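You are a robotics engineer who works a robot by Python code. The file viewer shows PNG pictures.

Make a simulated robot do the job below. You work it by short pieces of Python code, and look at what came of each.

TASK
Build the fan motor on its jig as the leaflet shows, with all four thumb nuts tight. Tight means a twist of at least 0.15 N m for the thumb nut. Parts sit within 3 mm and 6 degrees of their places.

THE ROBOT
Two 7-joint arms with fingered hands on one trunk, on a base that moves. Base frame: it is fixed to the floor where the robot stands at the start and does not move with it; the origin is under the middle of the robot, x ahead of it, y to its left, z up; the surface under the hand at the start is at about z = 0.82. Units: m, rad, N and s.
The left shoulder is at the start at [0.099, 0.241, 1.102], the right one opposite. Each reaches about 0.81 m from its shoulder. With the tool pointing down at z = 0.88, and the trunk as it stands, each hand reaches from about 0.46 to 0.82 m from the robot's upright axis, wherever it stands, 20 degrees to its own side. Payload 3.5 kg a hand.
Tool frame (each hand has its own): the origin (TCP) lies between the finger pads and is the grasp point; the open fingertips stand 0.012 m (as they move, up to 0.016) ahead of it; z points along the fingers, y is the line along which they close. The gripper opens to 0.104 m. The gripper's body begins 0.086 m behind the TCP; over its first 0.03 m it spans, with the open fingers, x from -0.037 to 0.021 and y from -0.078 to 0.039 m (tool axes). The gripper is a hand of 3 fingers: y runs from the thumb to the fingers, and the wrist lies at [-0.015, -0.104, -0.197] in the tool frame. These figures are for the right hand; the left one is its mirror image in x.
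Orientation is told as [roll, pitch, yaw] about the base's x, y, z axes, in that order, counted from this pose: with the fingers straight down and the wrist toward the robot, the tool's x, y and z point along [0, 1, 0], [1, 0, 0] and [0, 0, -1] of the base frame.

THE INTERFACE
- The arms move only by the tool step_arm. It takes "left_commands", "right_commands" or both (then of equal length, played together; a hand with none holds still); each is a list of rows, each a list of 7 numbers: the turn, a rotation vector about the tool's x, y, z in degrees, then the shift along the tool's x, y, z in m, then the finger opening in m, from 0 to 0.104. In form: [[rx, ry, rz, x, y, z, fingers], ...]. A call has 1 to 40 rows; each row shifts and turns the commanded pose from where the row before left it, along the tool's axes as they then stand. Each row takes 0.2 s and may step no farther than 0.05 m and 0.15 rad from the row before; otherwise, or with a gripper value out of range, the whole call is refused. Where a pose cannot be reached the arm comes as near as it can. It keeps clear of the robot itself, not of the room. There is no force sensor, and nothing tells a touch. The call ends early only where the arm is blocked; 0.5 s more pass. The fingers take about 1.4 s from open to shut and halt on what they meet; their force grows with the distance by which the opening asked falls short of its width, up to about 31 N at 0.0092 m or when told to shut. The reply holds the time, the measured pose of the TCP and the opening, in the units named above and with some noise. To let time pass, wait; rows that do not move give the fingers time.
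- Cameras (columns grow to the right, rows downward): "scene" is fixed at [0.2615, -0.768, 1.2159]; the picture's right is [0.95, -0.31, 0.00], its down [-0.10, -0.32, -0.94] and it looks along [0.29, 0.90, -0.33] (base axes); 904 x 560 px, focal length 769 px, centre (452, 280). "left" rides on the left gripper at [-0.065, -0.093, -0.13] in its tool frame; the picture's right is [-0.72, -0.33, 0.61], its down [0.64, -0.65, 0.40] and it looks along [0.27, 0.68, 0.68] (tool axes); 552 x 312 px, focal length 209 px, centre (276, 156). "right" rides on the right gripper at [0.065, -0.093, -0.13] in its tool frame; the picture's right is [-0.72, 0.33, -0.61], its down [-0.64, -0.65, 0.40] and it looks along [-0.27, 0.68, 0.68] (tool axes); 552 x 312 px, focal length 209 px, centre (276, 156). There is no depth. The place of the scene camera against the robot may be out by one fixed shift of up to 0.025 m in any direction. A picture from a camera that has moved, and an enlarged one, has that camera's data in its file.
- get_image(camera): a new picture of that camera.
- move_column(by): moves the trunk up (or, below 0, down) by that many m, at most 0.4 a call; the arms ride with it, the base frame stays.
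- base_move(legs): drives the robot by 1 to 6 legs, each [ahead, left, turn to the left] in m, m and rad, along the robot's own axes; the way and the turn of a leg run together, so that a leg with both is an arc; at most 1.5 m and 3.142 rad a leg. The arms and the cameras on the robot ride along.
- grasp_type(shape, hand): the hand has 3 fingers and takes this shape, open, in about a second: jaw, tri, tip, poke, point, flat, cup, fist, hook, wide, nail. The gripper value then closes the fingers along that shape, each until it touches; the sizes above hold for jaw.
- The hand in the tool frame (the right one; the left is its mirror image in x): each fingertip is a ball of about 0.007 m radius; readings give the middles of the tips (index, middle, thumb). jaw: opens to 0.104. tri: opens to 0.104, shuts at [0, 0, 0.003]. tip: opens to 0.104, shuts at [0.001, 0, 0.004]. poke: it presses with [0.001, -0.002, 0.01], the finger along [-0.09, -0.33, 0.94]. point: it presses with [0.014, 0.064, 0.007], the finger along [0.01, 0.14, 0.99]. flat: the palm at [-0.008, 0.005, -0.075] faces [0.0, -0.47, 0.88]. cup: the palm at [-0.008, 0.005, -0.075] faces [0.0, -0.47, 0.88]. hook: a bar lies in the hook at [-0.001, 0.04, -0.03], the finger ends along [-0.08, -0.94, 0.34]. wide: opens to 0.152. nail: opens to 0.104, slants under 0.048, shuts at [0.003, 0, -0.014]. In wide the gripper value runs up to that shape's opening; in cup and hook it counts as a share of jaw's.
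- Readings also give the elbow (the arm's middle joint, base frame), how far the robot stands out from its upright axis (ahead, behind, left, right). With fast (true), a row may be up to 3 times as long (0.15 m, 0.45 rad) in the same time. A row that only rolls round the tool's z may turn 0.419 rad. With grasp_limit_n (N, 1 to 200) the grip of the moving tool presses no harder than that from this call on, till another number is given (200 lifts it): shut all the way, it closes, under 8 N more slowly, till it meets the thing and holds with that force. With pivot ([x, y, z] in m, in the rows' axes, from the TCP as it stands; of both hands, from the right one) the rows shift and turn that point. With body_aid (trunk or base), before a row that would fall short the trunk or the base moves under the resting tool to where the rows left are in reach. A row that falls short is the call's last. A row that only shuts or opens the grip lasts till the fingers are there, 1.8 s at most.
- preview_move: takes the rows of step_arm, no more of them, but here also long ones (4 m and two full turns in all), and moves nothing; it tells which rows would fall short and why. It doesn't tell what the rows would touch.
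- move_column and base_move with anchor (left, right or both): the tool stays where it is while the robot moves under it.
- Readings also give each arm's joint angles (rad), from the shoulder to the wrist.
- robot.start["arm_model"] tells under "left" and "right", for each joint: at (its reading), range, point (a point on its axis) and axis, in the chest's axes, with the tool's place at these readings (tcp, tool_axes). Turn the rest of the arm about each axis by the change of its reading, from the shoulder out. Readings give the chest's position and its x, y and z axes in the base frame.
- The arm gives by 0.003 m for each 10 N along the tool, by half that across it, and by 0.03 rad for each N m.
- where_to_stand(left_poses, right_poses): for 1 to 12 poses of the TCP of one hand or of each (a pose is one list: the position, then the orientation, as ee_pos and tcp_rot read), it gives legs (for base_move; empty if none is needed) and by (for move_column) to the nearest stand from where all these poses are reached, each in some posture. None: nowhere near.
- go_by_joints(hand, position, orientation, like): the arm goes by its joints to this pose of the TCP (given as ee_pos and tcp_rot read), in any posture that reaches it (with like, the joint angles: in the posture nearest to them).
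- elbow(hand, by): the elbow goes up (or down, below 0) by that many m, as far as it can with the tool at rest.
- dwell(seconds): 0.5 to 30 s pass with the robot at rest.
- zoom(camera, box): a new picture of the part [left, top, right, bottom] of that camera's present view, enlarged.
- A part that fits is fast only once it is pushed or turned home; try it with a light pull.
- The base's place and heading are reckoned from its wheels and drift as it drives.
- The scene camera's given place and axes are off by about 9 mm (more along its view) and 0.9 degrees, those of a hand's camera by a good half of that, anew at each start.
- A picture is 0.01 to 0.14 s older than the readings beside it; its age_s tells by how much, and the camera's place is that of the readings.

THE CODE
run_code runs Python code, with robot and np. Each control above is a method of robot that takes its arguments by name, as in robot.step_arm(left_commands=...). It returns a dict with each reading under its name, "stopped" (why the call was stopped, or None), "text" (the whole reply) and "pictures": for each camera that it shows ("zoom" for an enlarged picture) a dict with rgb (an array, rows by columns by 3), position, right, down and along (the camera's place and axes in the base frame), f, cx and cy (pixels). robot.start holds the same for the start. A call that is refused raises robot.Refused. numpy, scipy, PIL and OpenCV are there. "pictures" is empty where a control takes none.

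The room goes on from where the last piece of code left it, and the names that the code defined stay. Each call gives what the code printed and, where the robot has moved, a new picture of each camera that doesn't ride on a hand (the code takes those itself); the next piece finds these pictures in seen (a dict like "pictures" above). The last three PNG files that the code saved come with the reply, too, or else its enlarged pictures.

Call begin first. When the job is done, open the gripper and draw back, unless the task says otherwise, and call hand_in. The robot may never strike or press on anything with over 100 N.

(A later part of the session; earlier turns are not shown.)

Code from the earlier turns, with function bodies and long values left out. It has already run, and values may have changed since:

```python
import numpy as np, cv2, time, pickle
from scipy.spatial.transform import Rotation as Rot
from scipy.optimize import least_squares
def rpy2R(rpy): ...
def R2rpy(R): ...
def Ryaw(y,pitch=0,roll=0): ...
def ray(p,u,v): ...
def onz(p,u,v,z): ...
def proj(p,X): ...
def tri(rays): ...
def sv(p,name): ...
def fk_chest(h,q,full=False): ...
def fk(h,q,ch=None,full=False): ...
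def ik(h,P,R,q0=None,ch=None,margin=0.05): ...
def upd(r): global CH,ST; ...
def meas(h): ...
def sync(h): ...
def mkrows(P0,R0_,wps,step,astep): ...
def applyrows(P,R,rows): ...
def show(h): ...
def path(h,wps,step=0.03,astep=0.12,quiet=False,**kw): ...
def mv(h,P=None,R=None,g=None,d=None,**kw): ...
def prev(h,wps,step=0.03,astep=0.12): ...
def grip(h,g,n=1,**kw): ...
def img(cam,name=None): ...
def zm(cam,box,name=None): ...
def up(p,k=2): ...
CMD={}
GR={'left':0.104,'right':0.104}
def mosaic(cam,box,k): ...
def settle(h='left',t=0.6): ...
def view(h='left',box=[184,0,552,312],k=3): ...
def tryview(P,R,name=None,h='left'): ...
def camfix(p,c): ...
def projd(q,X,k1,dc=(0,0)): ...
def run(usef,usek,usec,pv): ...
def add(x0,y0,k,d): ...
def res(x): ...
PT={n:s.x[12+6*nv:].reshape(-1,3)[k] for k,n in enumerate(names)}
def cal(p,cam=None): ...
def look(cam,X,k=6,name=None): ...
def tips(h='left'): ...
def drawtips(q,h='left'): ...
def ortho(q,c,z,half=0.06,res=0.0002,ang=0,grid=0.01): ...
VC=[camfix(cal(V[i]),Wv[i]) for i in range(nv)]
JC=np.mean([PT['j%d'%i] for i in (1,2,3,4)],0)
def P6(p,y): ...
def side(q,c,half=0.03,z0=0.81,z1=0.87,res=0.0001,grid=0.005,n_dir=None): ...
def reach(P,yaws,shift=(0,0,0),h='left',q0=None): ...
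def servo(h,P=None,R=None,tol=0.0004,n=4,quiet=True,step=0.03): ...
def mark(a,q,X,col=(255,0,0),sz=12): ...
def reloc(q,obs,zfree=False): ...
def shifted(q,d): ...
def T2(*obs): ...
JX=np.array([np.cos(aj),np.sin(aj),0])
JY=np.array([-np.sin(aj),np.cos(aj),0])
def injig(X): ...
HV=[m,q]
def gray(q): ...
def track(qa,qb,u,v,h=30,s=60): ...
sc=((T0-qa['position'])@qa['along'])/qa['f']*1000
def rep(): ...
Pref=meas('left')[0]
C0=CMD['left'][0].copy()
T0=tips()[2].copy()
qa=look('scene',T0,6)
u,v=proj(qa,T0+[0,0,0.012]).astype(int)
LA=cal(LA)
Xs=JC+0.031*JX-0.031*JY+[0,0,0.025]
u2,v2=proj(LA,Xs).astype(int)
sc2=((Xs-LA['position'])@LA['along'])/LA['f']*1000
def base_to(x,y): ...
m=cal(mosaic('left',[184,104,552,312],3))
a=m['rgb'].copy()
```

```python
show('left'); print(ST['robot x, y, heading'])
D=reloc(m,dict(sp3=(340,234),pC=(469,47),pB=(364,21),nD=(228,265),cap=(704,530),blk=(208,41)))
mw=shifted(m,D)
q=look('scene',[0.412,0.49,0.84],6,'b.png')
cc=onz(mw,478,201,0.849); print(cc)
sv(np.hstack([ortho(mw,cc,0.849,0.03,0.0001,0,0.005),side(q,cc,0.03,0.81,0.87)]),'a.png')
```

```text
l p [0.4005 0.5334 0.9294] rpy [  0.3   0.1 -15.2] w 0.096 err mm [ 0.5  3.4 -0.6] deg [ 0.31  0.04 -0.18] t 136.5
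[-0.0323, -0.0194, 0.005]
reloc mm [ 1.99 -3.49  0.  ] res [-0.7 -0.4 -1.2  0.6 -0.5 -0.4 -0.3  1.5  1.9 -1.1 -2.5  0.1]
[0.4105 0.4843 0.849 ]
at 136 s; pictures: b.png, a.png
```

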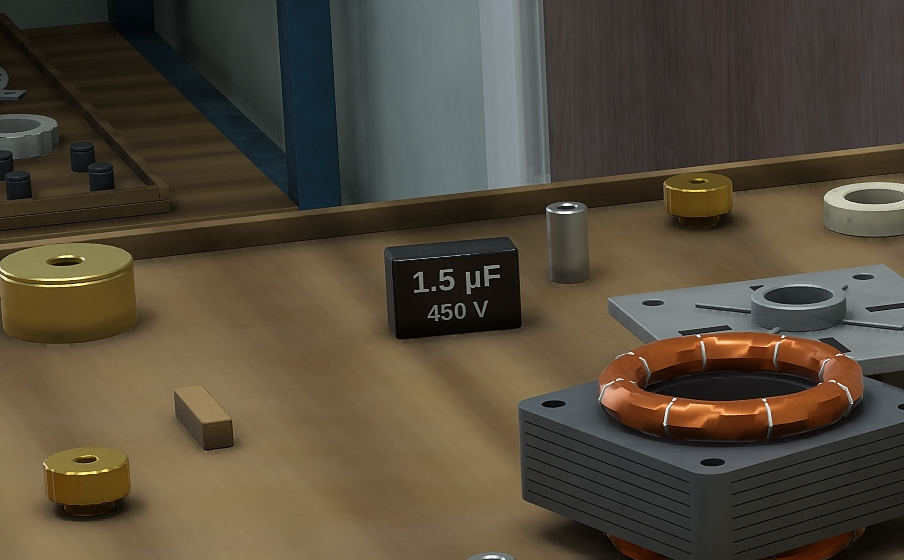

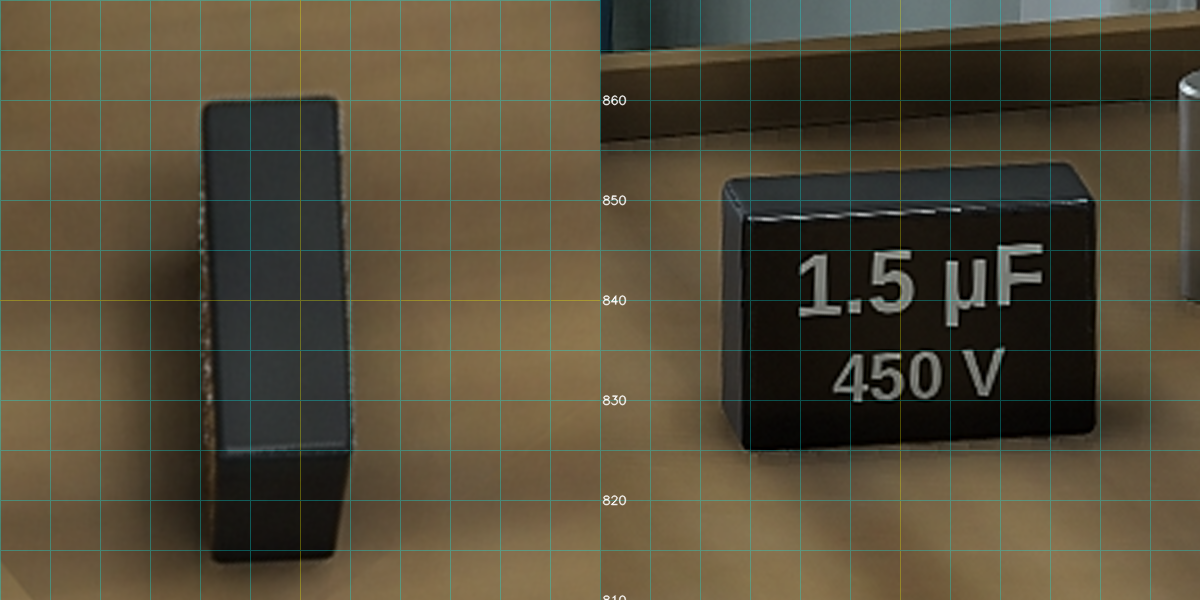

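```python
def tilt(R,deg): return R@Rot.from_rotvec([0,np.radians(deg),0]).as_matrix()
def shape(s,h='left'):
    upd(robot.grasp_type(shape=s,hand=h)); GR[h]=0.104
def pinchmid(h='left'):
    f=np.array(ST[h+'_fingertips']); return (f[0]+f[2])/2
def cmderr(h='left'): return meas(h)[0]-CMD[h][0]
CAPC=np.array([0.4120,0.4867,0.8455])
shape('tip'); grip('left',0.034); print(ST['left_fingertips'],ST['left_grip_width']); pm=pinchmid()
grip('left',0.05); print(ST['left_fingertips'],ST['left_grip_width'])
Rg=tilt(Ryaw(2.3),25)
E=np.array([0.0003,0.002,-0.0005])   # reading minus my commanded pose
Pg=CAPC+D-Rg@pm
prev('left',[(Pg+[0,0,0.04]-E,Rg),(Pg-E,Rg)])
mv('left',Pg+[0,0,0.03]-E,Rg); settle(); show('left')
ql=look('left',CAPC+D+[0,0,0.01],3); qs=look('scene',CAPC+[0,0,0.02],6)
sv(mark(drawtips(ql),ql,CAPC+D+[0,0,0.0055]),'a.png'); sv(mark(drawtips(shifted(qs,-D)),qs,CAPC+[0,0,0.0055]),'b.png')
```

```text
[[0.0001, 0.0199, 0.0031], [0.009, -0.0048, -0.0478], [-0.0005, -0.0227, 0.0017]] 0.0326
[[-0.0002, 0.0308, 0.0038], [0.0092, -0.0048, -0.0464], [-0.001, -0.0335, 0.0035]] 0.0479
7 every row is in reach
left fingertips at the last pose, as now bent (base frame): [[0.447, 0.483, 0.844], [0.412, 0.469, 0.894], [0.383, 0.481, 0.844]]
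l p [0.4167 0.4802 0.8768] rpy [25.2 -0.2  2.1] w 0.0482 err mm [ 1.6 -0.2 -1.5] deg [ 0.22 -0.22 -0.24] t 141.4
l p [0.4166 0.4802 0.8767] rpy [25.  -0.2  1.9] w 0.0482 err mm [ 1.5 -0.2 -1.6] deg [ 0.04 -0.17 -0.41] t 142.0
at 142 s; pictures: scene, a.png, b.png
```

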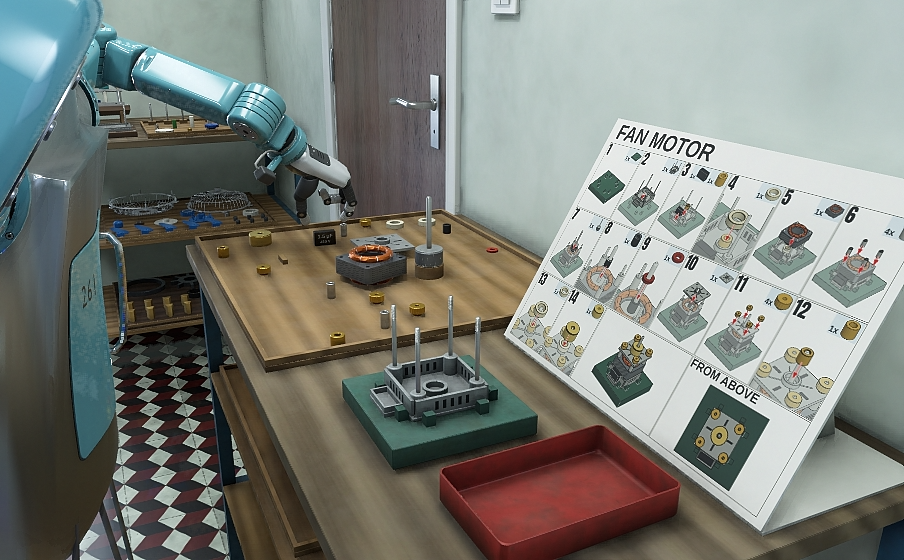

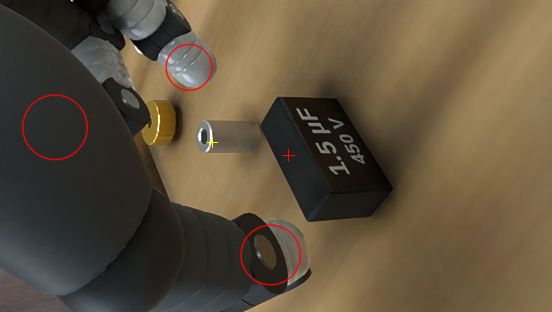

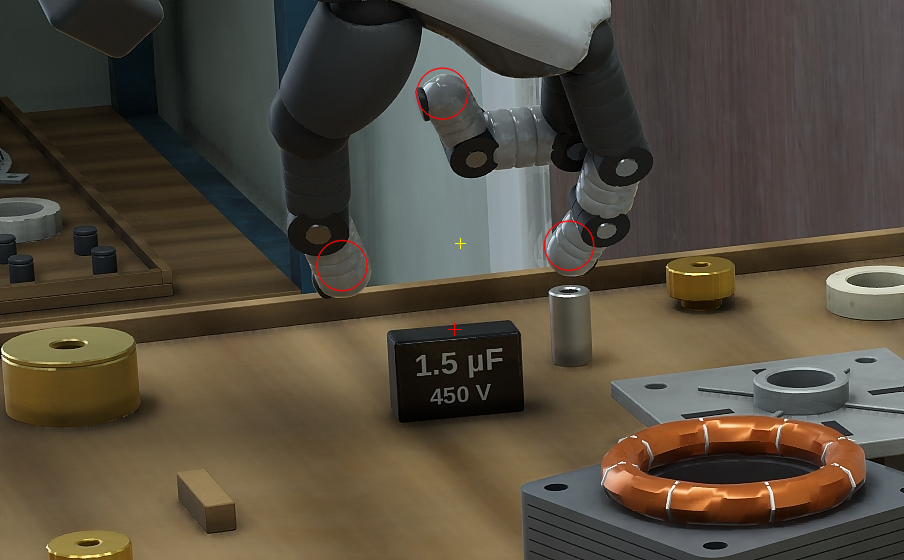

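```python
mv('left',d=[-0.0005,0,-0.030],step=0.008); settle(); show('left')
ql=look('left',CAPC+D,4); qs=look('scene',CAPC+[0,0,0.01],6)
P,R=meas('left'); pmw=P+R@pm; print(pmw-D)
sv(up(dict(rgb=mark(mark(drawtips(ql),ql,CAPC+D+[0,0,0.0055]),ql,[pmw,[*pmw[:2],0.851]],(0,255,0))),2),'a.png'); sv(mark(drawtips(shifted(qs,-D)),qs,CAPC+[0,0,0.0055]),'b.png')
```

```text
l p [0.4161 0.4796 0.8466] rpy [25.  -0.1  1.9] w 0.0482 err mm [ 1.5 -0.8 -1.7] deg [ 0.04 -0.11 -0.41] t 143.1
l p [0.4162 0.4797 0.8469] rpy [25.  -0.2  1.9] w 0.0482 err mm [ 1.6 -0.7 -1.4] deg [ 0.04 -0.17 -0.41] t 143.7
[0.4128 0.484  0.8446]
at 144 s; pictures: scene, a.png, b.png
```

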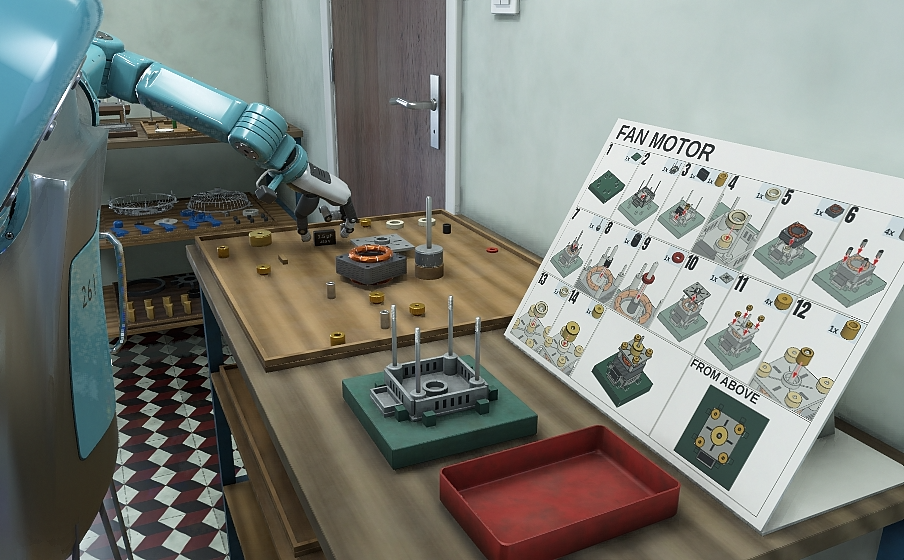

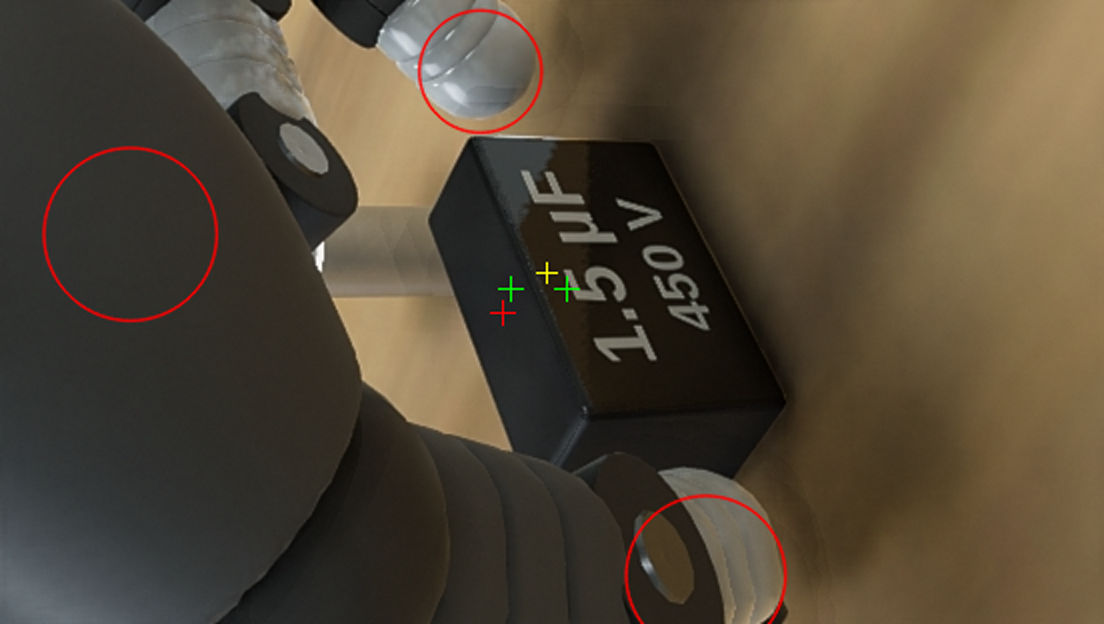

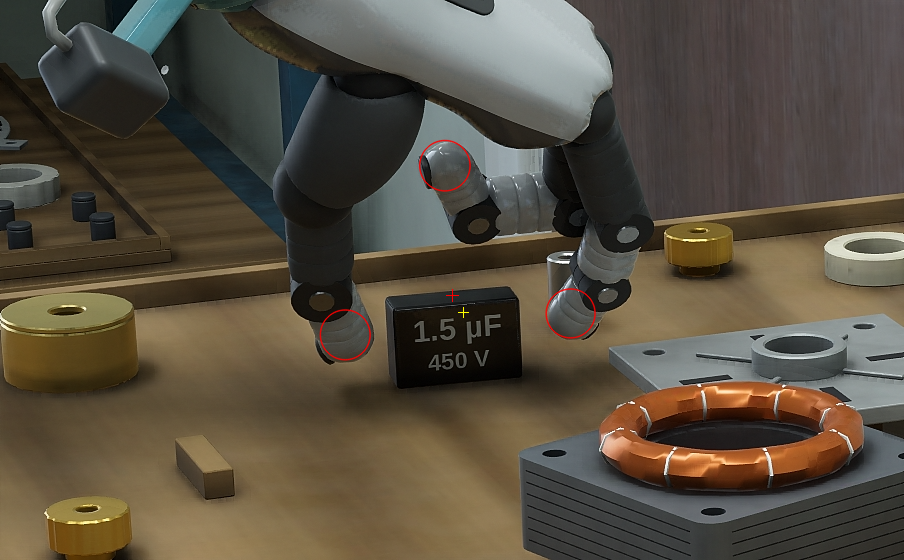

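```python
mv('left',d=[-0.0012,0.003,0.0005]); settle()
grip('left',0.0,grasp_limit_n=12); settle(); show('left'); print(ST['left_fingertips'])
qs=look('scene',CAPC+[0,0,0.01],6)
mv('left',d=[0,0,0.03],step=0.008); settle()
ql=look('left',meas('left')[0],4); qs2=look('scene',CAPC+[0,0,0.03],6)
sv(up(ql),'a.png'); sv(np.hstack([qs['rgb'][:,200:700],qs2['rgb'][:,200:700]]),'b.png')
```

```text
l p [0.4145 0.4837 0.8484] rpy [25.2 -0.2  1.9] w 0.0482 err mm [ 1.1  0.3 -0.4] deg [ 0.16 -0.17 -0.41] t 144.2
l p [0.4146 0.4833 0.8481] rpy [25.  -0.2  1.9] w 0.0305 err mm [ 1.2 -0.1 -0.7] deg [ 0.04 -0.17 -0.41] t 146.9
[[0.001, 0.0238, 0.0045], [0.0087, -0.0033, -0.0561], [0.0007, -0.0239, 0.0027]]
l p [0.4152 0.4828 0.8774] rpy [25.2 -0.2  1.9] w 0.0315 err mm [ 1.8 -0.6 -1.4] deg [ 0.16 -0.17 -0.41] t 148.1
at 149 s; pictures: scene, a.png, b.png
```

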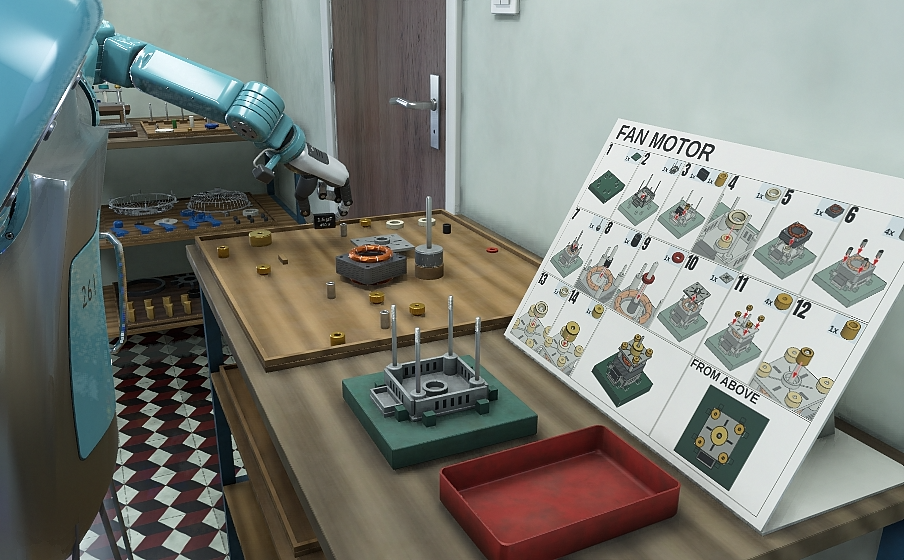

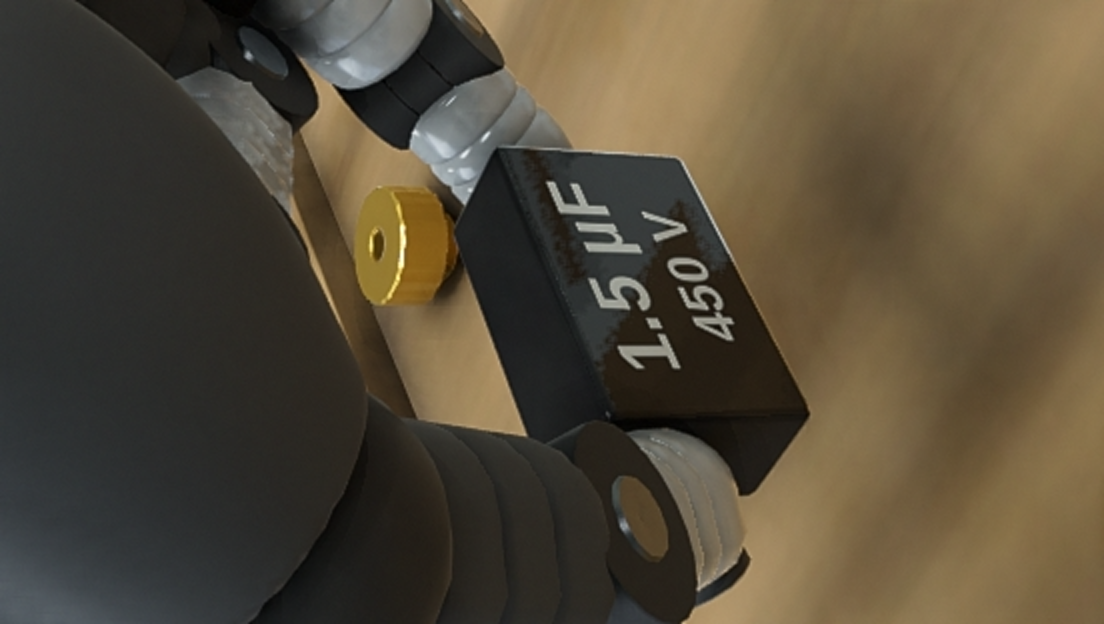

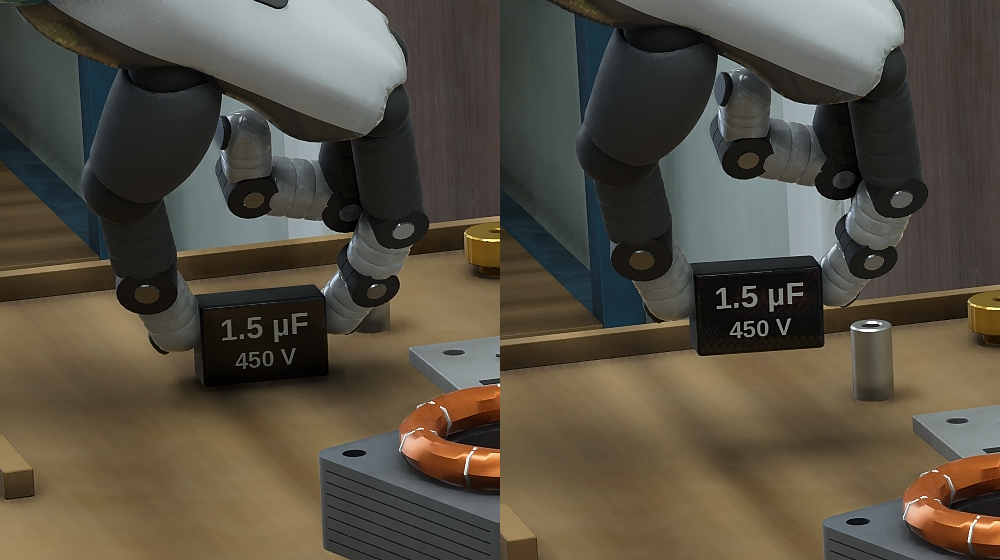

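```python
mh,qh=HV
dj=reloc(mh,dict(j1=(727,485),j2=(361,340),j3=(451,77),j4=(801,85)))
mhw=shifted(mh,dj)
G={}
for n,(a,b) in dict(tA=((529,249),(284,74)),tB=((584,64),(380,166)),tC=((415,63),(623,124)),tD=((360,211),(513,38)),bA=((593,306),(289,317)),bB=((632,149),(383,423)),bC=((482,135),(619,374)),bD=((441,264),(512,273)),ring=((543,221),(451,392)),pkA=((707,311),(192,410)),pkB=((730,205),(245,487)),pkC=((670,196),(320,470)),pkD=((645,295),(262,398))).items():
    X,e=T2((mhw,*a),(qh,*b)); G[n]=X; print(n,X,injig(X),e)
sv(np.hstack([ortho(mhw,JC,0.8523,0.07,0.0002,7.9),ortho(qh,JC,0.8523,0.07,0.0002,7.9)]),'c.png')
def J(x,y,z=0): return JC+JX*x/1000+JY*y/1000+[0,0,z/1000]
Rp=tilt(Ryaw(-82.1),25)
mv('left',d=[0,0,0.09])
pm=np.array([0.0008,0,0.0036])
Pp=J(-52,0,4+18.5+25)+D-Rp@pm
prev('left',[((0.38,0.15,0.98),tilt(Ryaw(-45),25)),(Pp+[0,0,0.08],Rp),(Pp,Rp)])
```

```text
reloc mm [ 0.17 -2.03  0.  ] res [-1.9  0.5  1.5  2.2 -1.  -0.4  1.3 -2.3]
tA [ 0.4018 -0.0881  0.9346] [-30.9  31.8  93.3] 0.39
tB [ 0.41   -0.1493  0.9341] [-31.2 -29.9  92.8] 0.1
tC [ 0.4716 -0.1411  0.9339] [ 31.  -30.3  92.6] 0.6
tD [ 0.4633 -0.0801  0.9347] [31.1 31.2 93.3] 0.48
bA [ 0.4017 -0.0875  0.8679] [-30.9  32.4  26.5] 0.03
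bB [ 0.4103 -0.1494  0.8681] [-30.9 -30.1  26.7] 0.47
bC [ 0.472  -0.1412  0.8679] [ 31.3 -30.5  26.6] 0.03
bD [ 0.4633 -0.0798  0.8685] [31.2 31.5 27.1] 0.07
ring [ 0.4366 -0.1147  0.8549] [-0.1  0.7 13.6] 0.27
pkA [ 0.3728 -0.1025  0.8532] [-61.6  21.6  11.8] 0.84
pkB [ 0.3779 -0.1421  0.8521] [-61.9 -18.4  10.7] 0.01
pkC [ 0.3968 -0.1398  0.8524] [-42.9 -18.7  11.1] 0.04
pkD [ 0.3916 -0.1003  0.8528] [-42.7  21.2  11.4] 0.25
l p [0.4153 0.4848 0.9676] rpy [25.  -0.1  1.9] w 0.0319 err mm [ 1.9  1.4 -1.2] deg [ 0.04 -0.11 -0.41] t 149.8
25 left hand would fall short: row 6, 7, 8, 9, 11 (row 6: joint 4 at its end (1 is at the shoulder); short by 0.019 m and 0.052 rad; another posture of the arm reaches the last pose; with body_aid the robot looks for a place from which the rows are in reach)
left fingertips at the last pose, as now bent (base frame): [[0.388, -0.148, 0.886], [0.367, -0.127, 0.946], [0.382, -0.103, 0.887]]
at 150 s; pictures: scene, c.png
```

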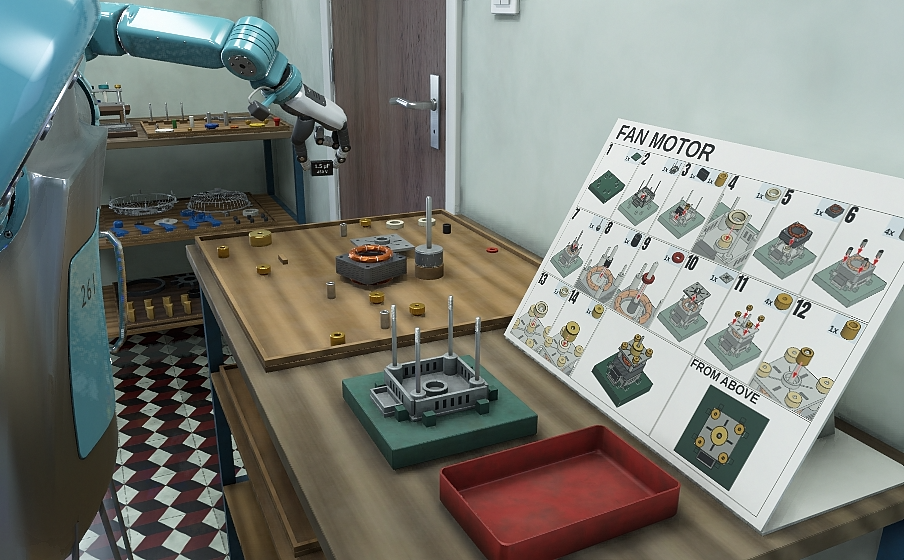

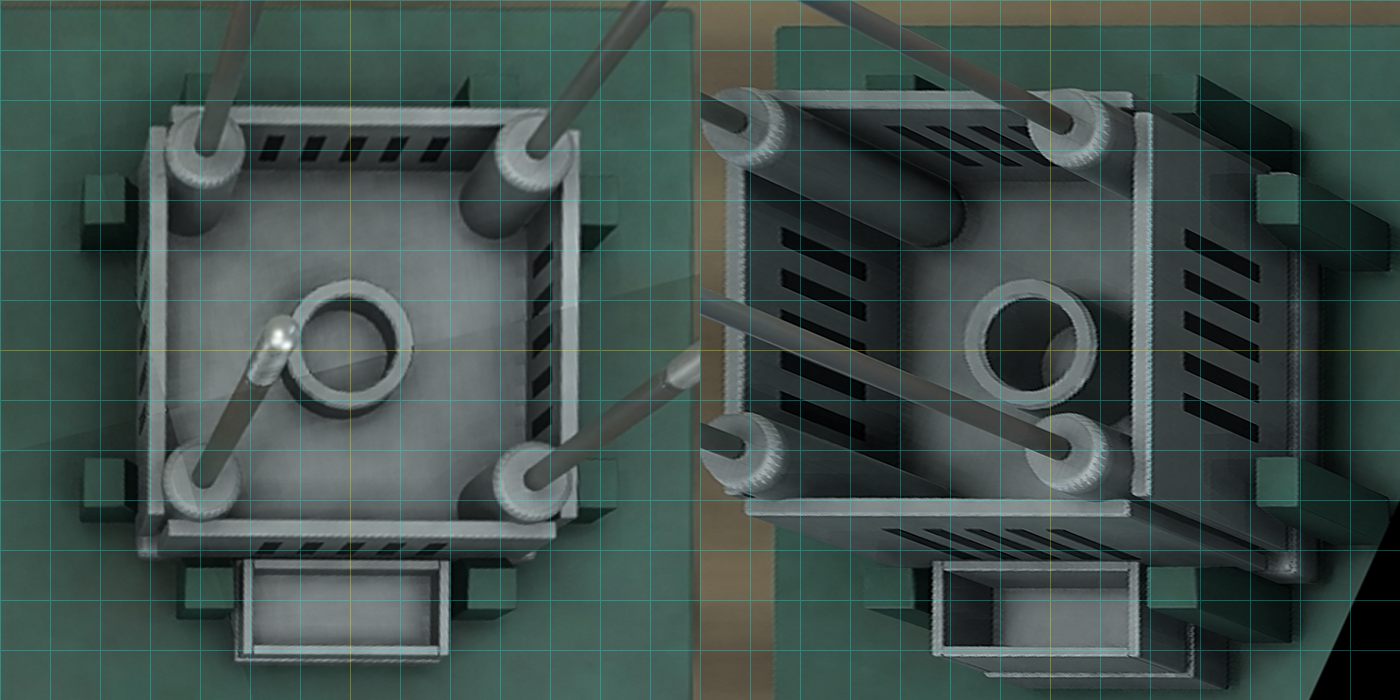

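```python
Pp=J(-51.8,1.2,4+18.5+22)+D-Rp@pm-E*0.5
wp=[((0.46,0.42,1.01),tilt(Ryaw(-35),25)),((0.48,0.15,1.01),tilt(Ryaw(-70),25)),(Pp+[0,0,0.1],Rp),(Pp,Rp)]
def okpath(h,wp,step=0.03,astep=0.12):
    wps=[(np.array(p,float),Ryaw(R) if np.isscalar(R) else R,GR[h]) for p,R in wp]
    rows,_,_=mkrows(*CMD[h],wps,step,astep)
    if len(rows)>40: rows,_,_=mkrows(*CMD[h],wps,0.048,0.145)
    t=robot.preview_move(**{h+'_commands':rows[:40]})['text']
    ok='every row' in t
    if not ok: print('NO:',t.split('\n')[0])
    return ok,wps
def go(h,wp,step=0.03,astep=0.12,**kw):
    ok,wps=okpath(h,wp,step,astep)
    if not ok: raise RuntimeError('not reachable')
    return path(h,wps,step=step,astep=astep,**kw)
go('left',wp[:3]); go('left',wp[3:],step=0.012); settle(); print(ST['left_joint angles'])
ql=look('left',J(-52,0,25)+D,3); qs=look('scene',J(-45,0,30),6)
sv(up(ql),'a.png'); sv(qs,'b.png')
```

```text
l p [ 0.3833 -0.126   0.9887] rpy [ 25.2  -0.1 -82.2] w 0.032 err mm [-1.6  0.1 -0.3] deg [-0.09 -0.17 -0.06] t 155.4
l p [ 0.3848 -0.1256  0.8878] rpy [ 25.1  -0.2 -82.2] w 0.032 err mm [-0.1  0.5 -1.2] deg [-0.16 -0.12 -0.06] t 157.7
[1.393, 0.133, -1.339, 2.079, 0.695, -1.415, 0.211]
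at 158 s; pictures: scene, a.png, b.png
```

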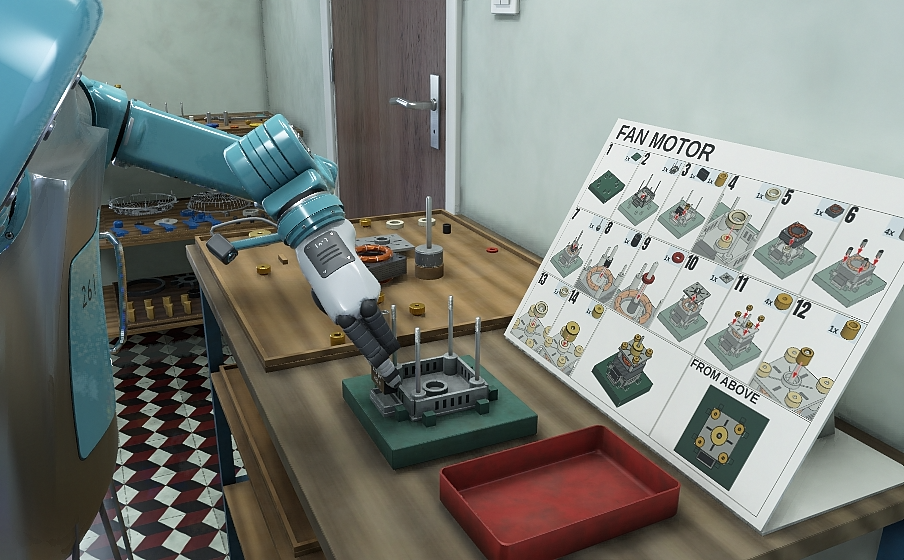

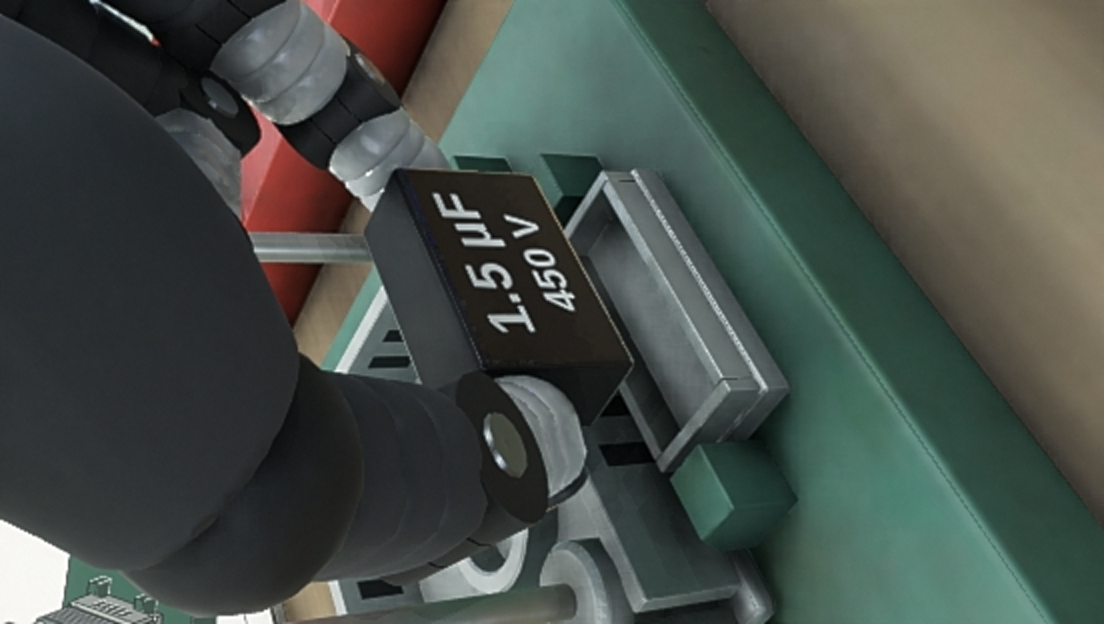

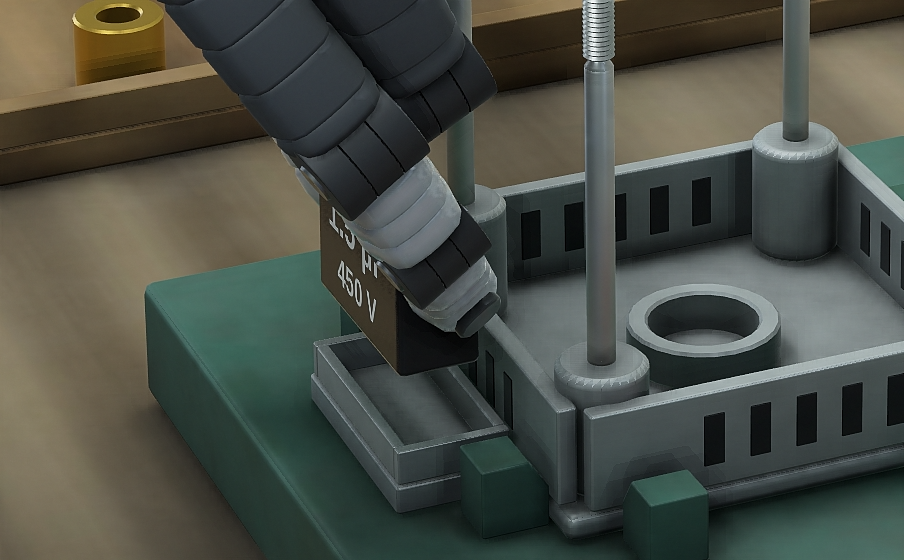

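```python
def reloc3(q,pts):
    """shift (2 dof across the view + z free weakly) so that world points match pixels"""
    def f(d): return np.r_[np.concatenate([proj(q,np.array(X)+d)-np.array(uv)-0.5 for X,uv in pts]),(d-D)*300]
    s=least_squares(f,D.copy()); print('reloc3 mm',np.round(s.x*1000,2),'res',np.round(s.fun[:-3],1)); return shifted(q,s.x)
h2=lambda u,v:(u/2-0.25,v/2-0.25)
qlw=reloc3(ql,[(G['pkA'],h2(723,378)),(G['pkB'],h2(605,172)),(G['pkD'],h2(664,471))])
for n,a,b in [('cap -x+y',(634,361),(321,283)),('cap -x-y',(533,174),(399,376)),('pk -x+y',(723,378),(314,342)),('pk -x-y',(605,172),(396,448))]:
    X,e=T2((qlw,*h2(*a)),(qs,*b)); print(n,injig(X),e)
    if n=='cap -x-y': zc=X[2]
print(injig(onz(qs,479.5,361.5,zc)),injig(onz(qlw,295,212,zc)))
```

```text
reloc3 mm [ 0.92 -3.71  0.67] res [ 1.4  3.3  1.1 -0.7 -2.5 -2.8]
cap -x+y [-61.5  17.1  24.8] 0.08
cap -x-y [-60.8 -17.8  24.5] 0.28
pk -x+y [-61.9  20.8  12.2] 0.35
pk -x-y [-61.8 -17.9  11.7] 0.7
[-47.4 -18.2  24.5] [-48.   17.1  24.5]
at 158 s; pictures: none, as the robot has not moved
```

```python
def Rz(deg): return Rot.from_euler('z',deg,degrees=True).as_matrix()
def jm(x=0,y=0,z=0,yaw=0,step=0.003,t=0.8,**kw):
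    mv('left',d=(JX*x+JY*y+[0,0,z])/1000,R=Rz(yaw)@CMD['left'][1],step=step,**kw); settle(t=t)
jm(2.1,1.9,-10.5,-0.9)
ql=look('left',J(-52,0,15)+D,4); qs=look('scene',J(-45,0,25),6)
sv(up(ql),'a.png'); sv(qs,'b.png')
```

```text
l p [ 0.3851 -0.1223  0.8764] rpy [ 25.4   0.2 -83.3] w 0.032 err mm [-1.6  1.6 -2.1] deg [ 0.27 -0.35 -0.31] t 159.3
at 160 s; pictures: scene, a.png, b.png
```

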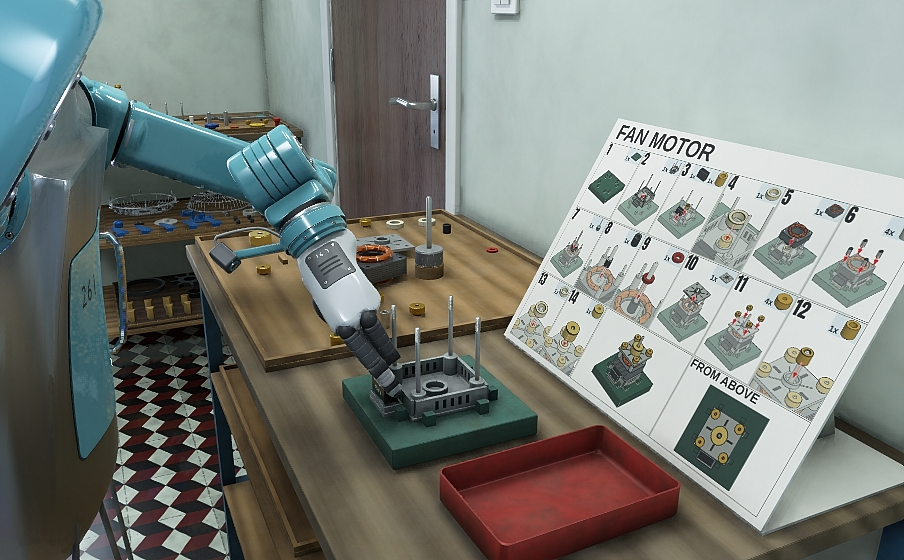

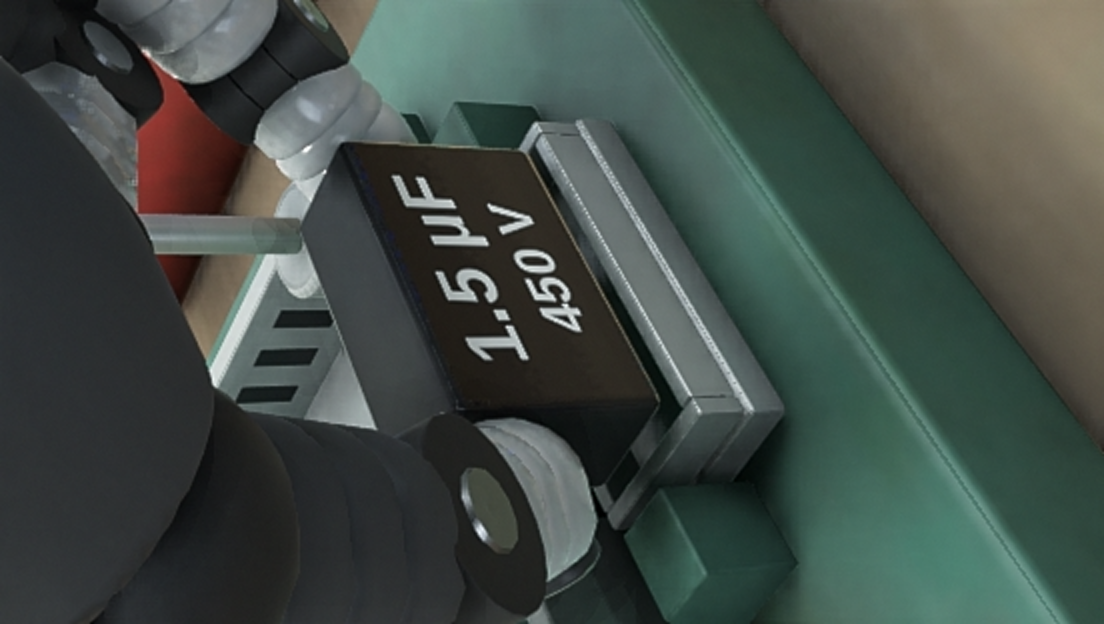

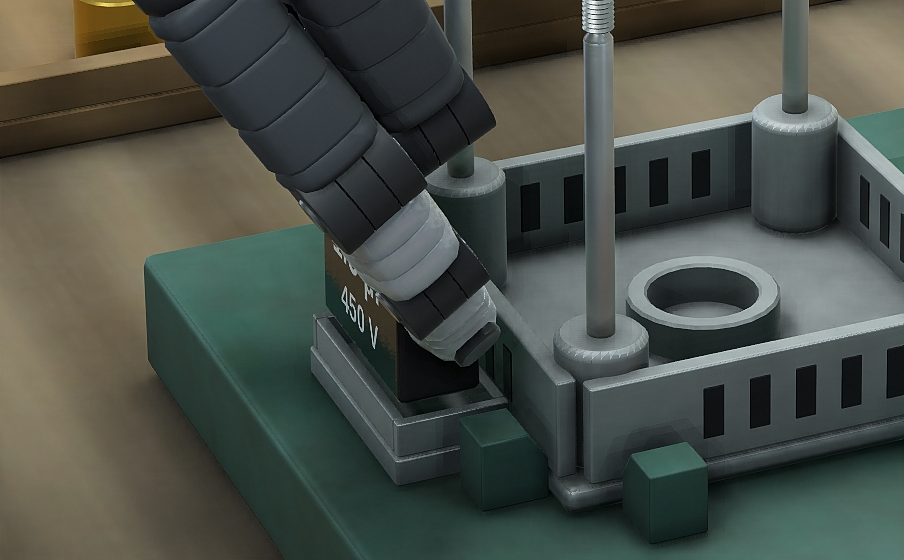

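```python
qlw=reloc3(ql,[(G['pkA'],h2(696,403)),(G['pkB'],h2(539,123)),(G['pkD'],h2(617,530))])
for n,a,b in [('cap -x+y',(659,403),(325,311)),('cap -x-y',(529,151),(399,404)),('pk -x+y',(696,403),(314,315)),('pk -x-y',(539,123),(396,421))]:
    X,e=T2((qlw,*h2(*a)),(qs,*b)); print(n,injig(X),e)
    if n=='cap -x-y': zc=X[2]
print(injig(onz(qs,479.5,388.5,zc)))
```

```text
reloc3 mm [ 0.02 -2.93  2.98] res [ 0.9  3.   1.5 -0.8 -2.2 -2.5]
cap -x+y [-60.   19.1  13.7] 0.89
cap -x-y [-60.1 -15.3  13.2] 0.28
pk -x+y [-61.7  21.   11.9] 0.33
pk -x-y [-61.8 -18.   11.6] 0.76
[-46.4 -15.5  13.2]
at 160 s; pictures: none, as the robot has not moved
```

```python
jm(1.0,-0.2,0); jm(0,0,-4.5,step=0.001)
qs=look('scene',J(-45,0,25),6); sv(qs,'a.png')
ql=look('left',J(-52,0,15)+D,4); sv(up(ql),'b.png')
```

```text
l p [ 0.3875 -0.1234  0.8778] rpy [ 25.4   0.2 -83.2] w 0.032 err mm [-0.2  0.6 -0.7] deg [ 0.27 -0.35 -0.19] t 160.8
l p [ 0.3869 -0.1242  0.871 ] rpy [ 25.4   0.2 -83.2] w 0.0318 err mm [-0.8 -0.2 -3. ] deg [ 0.27 -0.35 -0.19] t 162.9
at 164 s; pictures: scene, a.png, b.png
```

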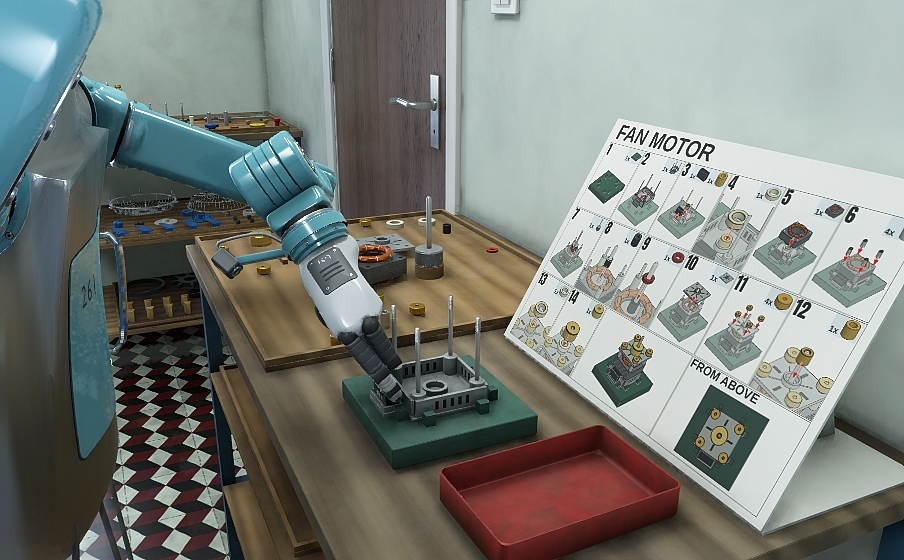

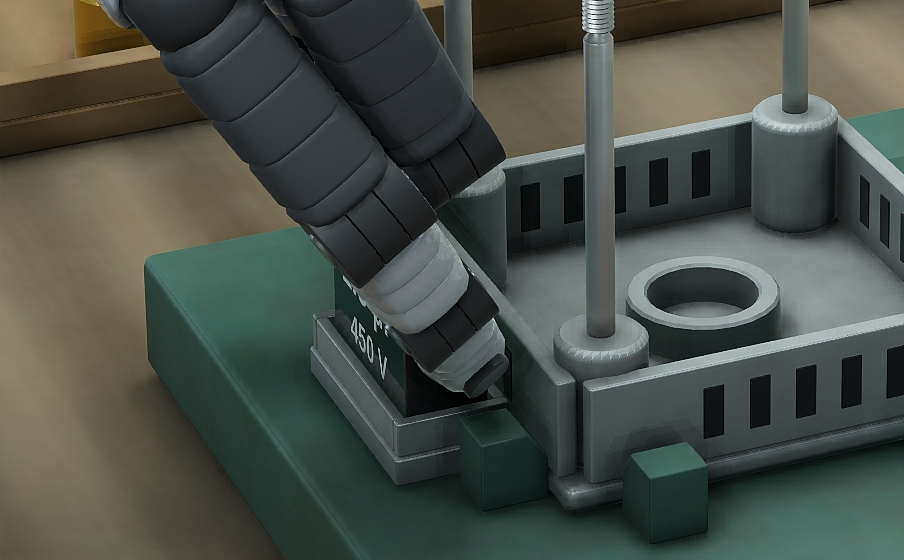

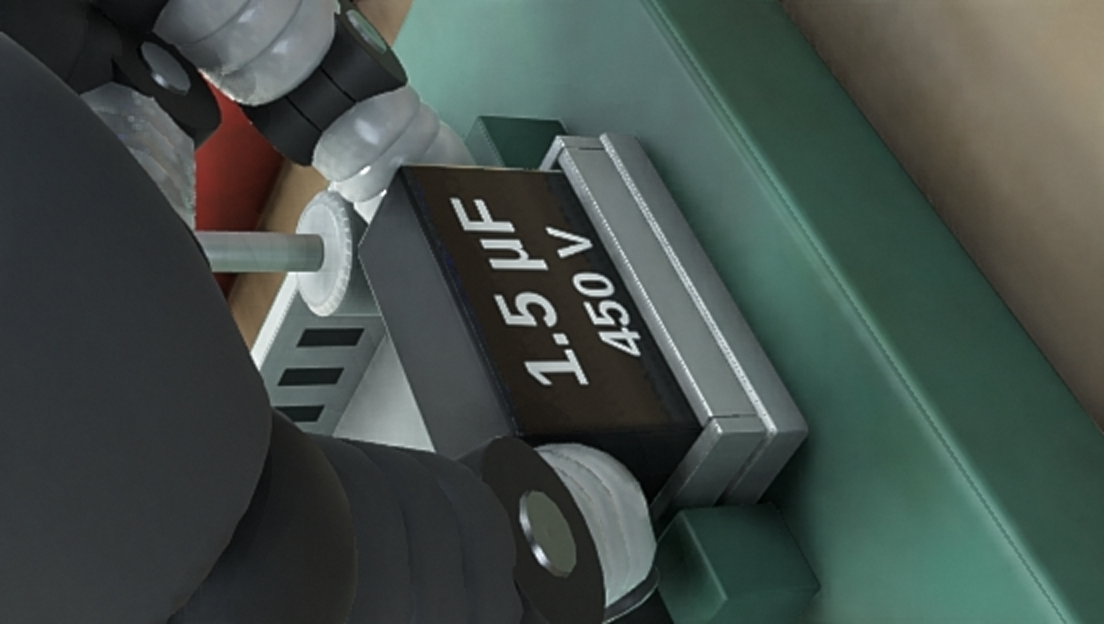

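```python
jm(0,0,-4,step=0.001)
q1=look('scene',J(-45,0,25),6)
grip('left',0.046); settle(t=0.5); show('left')
mv('left',d=-JX*0.006+[0,0,0.02],step=0.005); mv('left',d=-JX*0.01+[0,0,0.09],step=0.02); settle()
qs=look('scene',J(-45,0,25),6); sv(q1,'a.png'); sv(qs,'b.png')
sv(side(qs,J(-52,1.4-17.5,0),0.025,0.835,0.88,n_dir=JY[:2]),'c.png')
```

```text
l p [ 0.3857 -0.1243  0.8698] rpy [ 25.4   0.1 -83.2] w 0.0321 err mm [-2.  -0.3 -0.2] deg [ 0.16 -0.37 -0.19] t 164.6
l p [ 0.3858 -0.1249  0.8683] rpy [ 25.4   0.2 -83.2] w 0.048 err mm [-1.9 -0.9 -1.7] deg [ 0.27 -0.35 -0.19] t 167.4
l p [ 0.3808 -0.1235  0.8882] rpy [ 25.4   0.2 -83.2] w 0.0459 err mm [-1.   1.3 -1.8] deg [ 0.27 -0.35 -0.19] t 168.8
l p [ 0.3705 -0.1266  0.9782] rpy [ 25.4   0.2 -83.2] w 0.0459 err mm [-1.4 -0.4 -1.8] deg [ 0.27 -0.35 -0.19] t 170.2
at 171 s; pictures: scene, a.png, b.png, c.png
```

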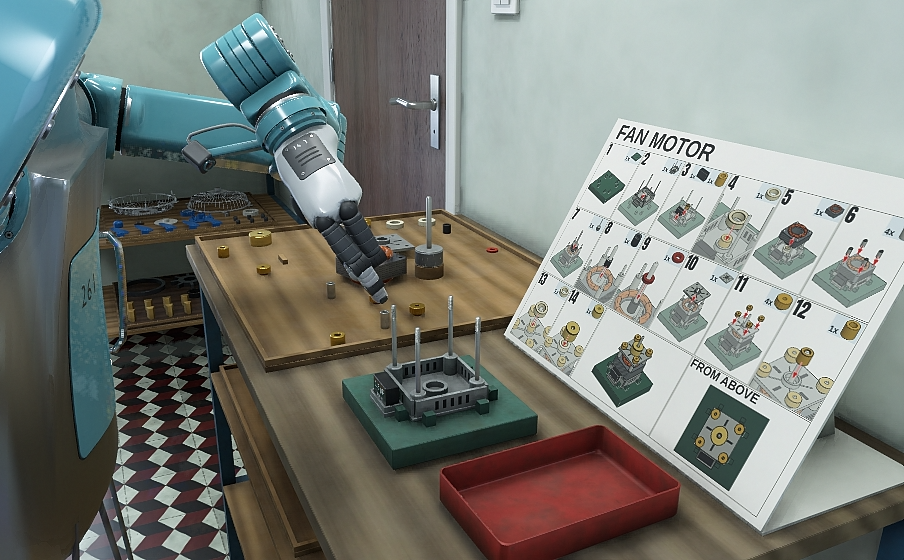

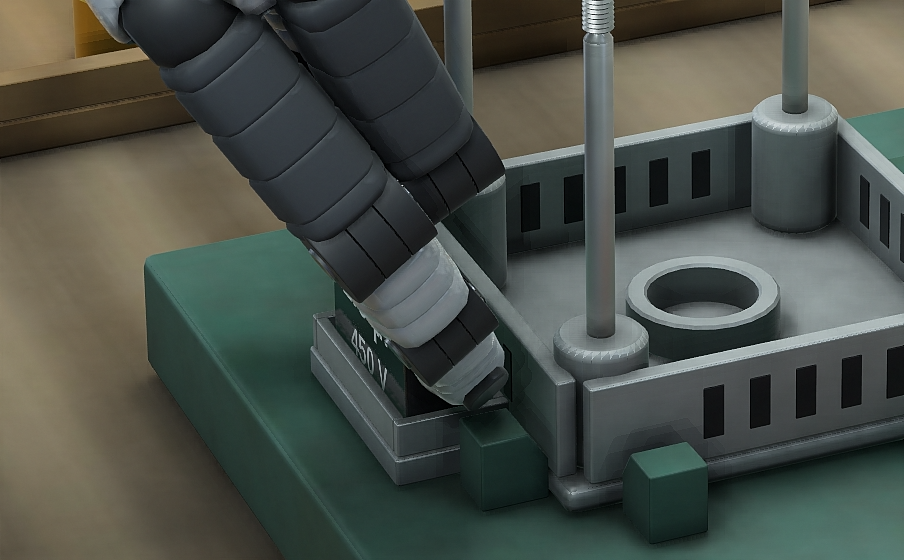

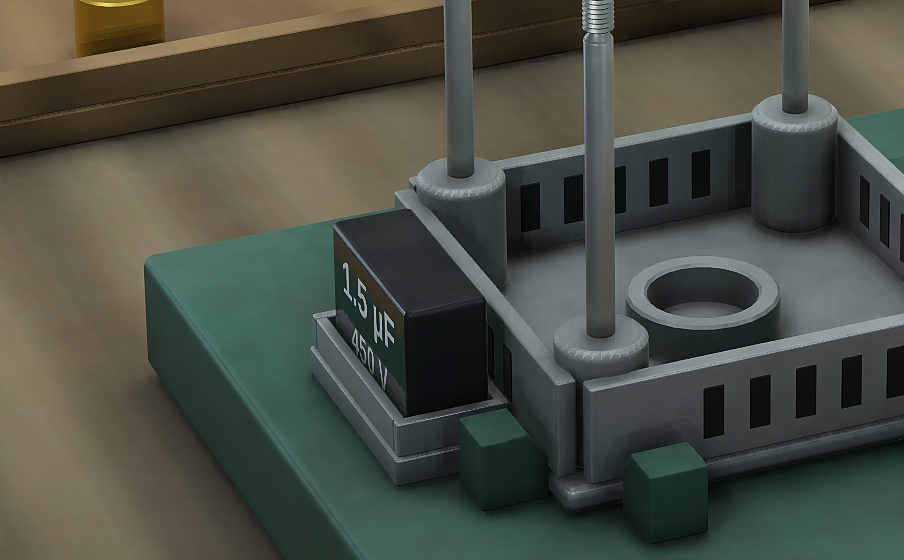

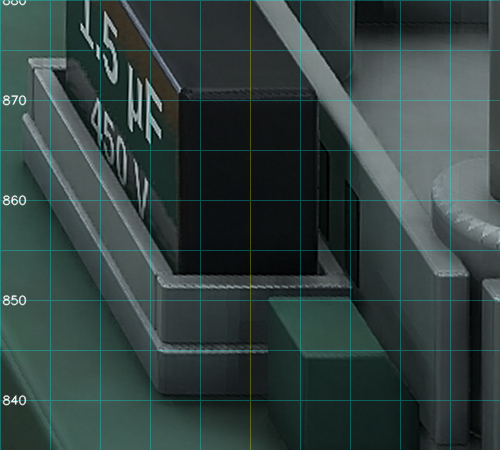

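```python
from scipy.ndimage import map_coordinates, gaussian_filter
def findc(q,X0,radii,search=0.004,res=0.0001,vis=True,w=None,arc=None):
    X0=np.array(X0,float); half=max(radii)+search+0.002
    o=ortho(q,X0,X0[2],half,res,0,None); n=o.shape[0]
    f=gaussian_filter(o.astype(np.float32),(1.5,1.5,0)); gy,gx=np.gradient(f,axis=(0,1))
    th=np.linspace(0,2*np.pi,72,endpoint=False); ns=int(search/res)
    S=np.zeros((2*ns+1,2*ns+1),np.float32); c0=n/2-0.5
    for k,r in enumerate(radii):
        for t in th:
            g=np.sqrt(((gx*np.cos(t)+gy*np.sin(t))**2).sum(2)); g=np.sqrt(g)
            M=np.float32([[1,0,c0-ns+r/res*np.cos(t)],[0,1,c0-ns+r/res*np.sin(t)]])
            S+=(1 if w is None else w[k])*cv2.warpAffine(g.astype(np.float32),M,S.shape[::-1],flags=cv2.INTER_LINEAR|cv2.WARP_INVERSE_MAP)
    j,i=np.unravel_index(S.argmax(),S.shape); du,dv=i-ns,j-ns
    X=X0+[-dv*res,-du*res,0]
    a=o.copy()
    for r in radii:
        for t in th[::2]: cv2.circle(a,(int(round(c0+du+r/res*np.cos(t))),int(round(c0+dv+r/res*np.sin(t)))),1,(255,0,0),-1)
    return X,a
def row(ims):
    H=max(i.shape[0] for i in ims); return np.hstack([np.pad(i,((0,H-i.shape[0]),(0,4),(0,0))) for i in ims])
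def col(ims):
    W=max(i.shape[1] for i in ims); return np.vstack([np.pad(i,((0,4),(0,W-i.shape[1]),(0,0))) for i in ims])
L=[('b1',5),('b2',7),('f1',1),('f2',1),('blk',1),('red',1),('cap',4),('nC',5)]
ims=[ortho(VC[i],PT[n],PT[n][2],0.02,0.0001,0,0.005) for n,i in L]
sv(col([row(ims[:4]),row(ims[4:])]),'a.png')
ims=[side(look('scene',PT[n],6),PT[n],0.02,0.82,0.855) for n in ['b1','cap','f1','f2','blk','red']]
sv(col([row(ims[:3]),row(ims[3:])]),'b.png')
```

```text
at 171 s; pictures: a.png, b.png
```

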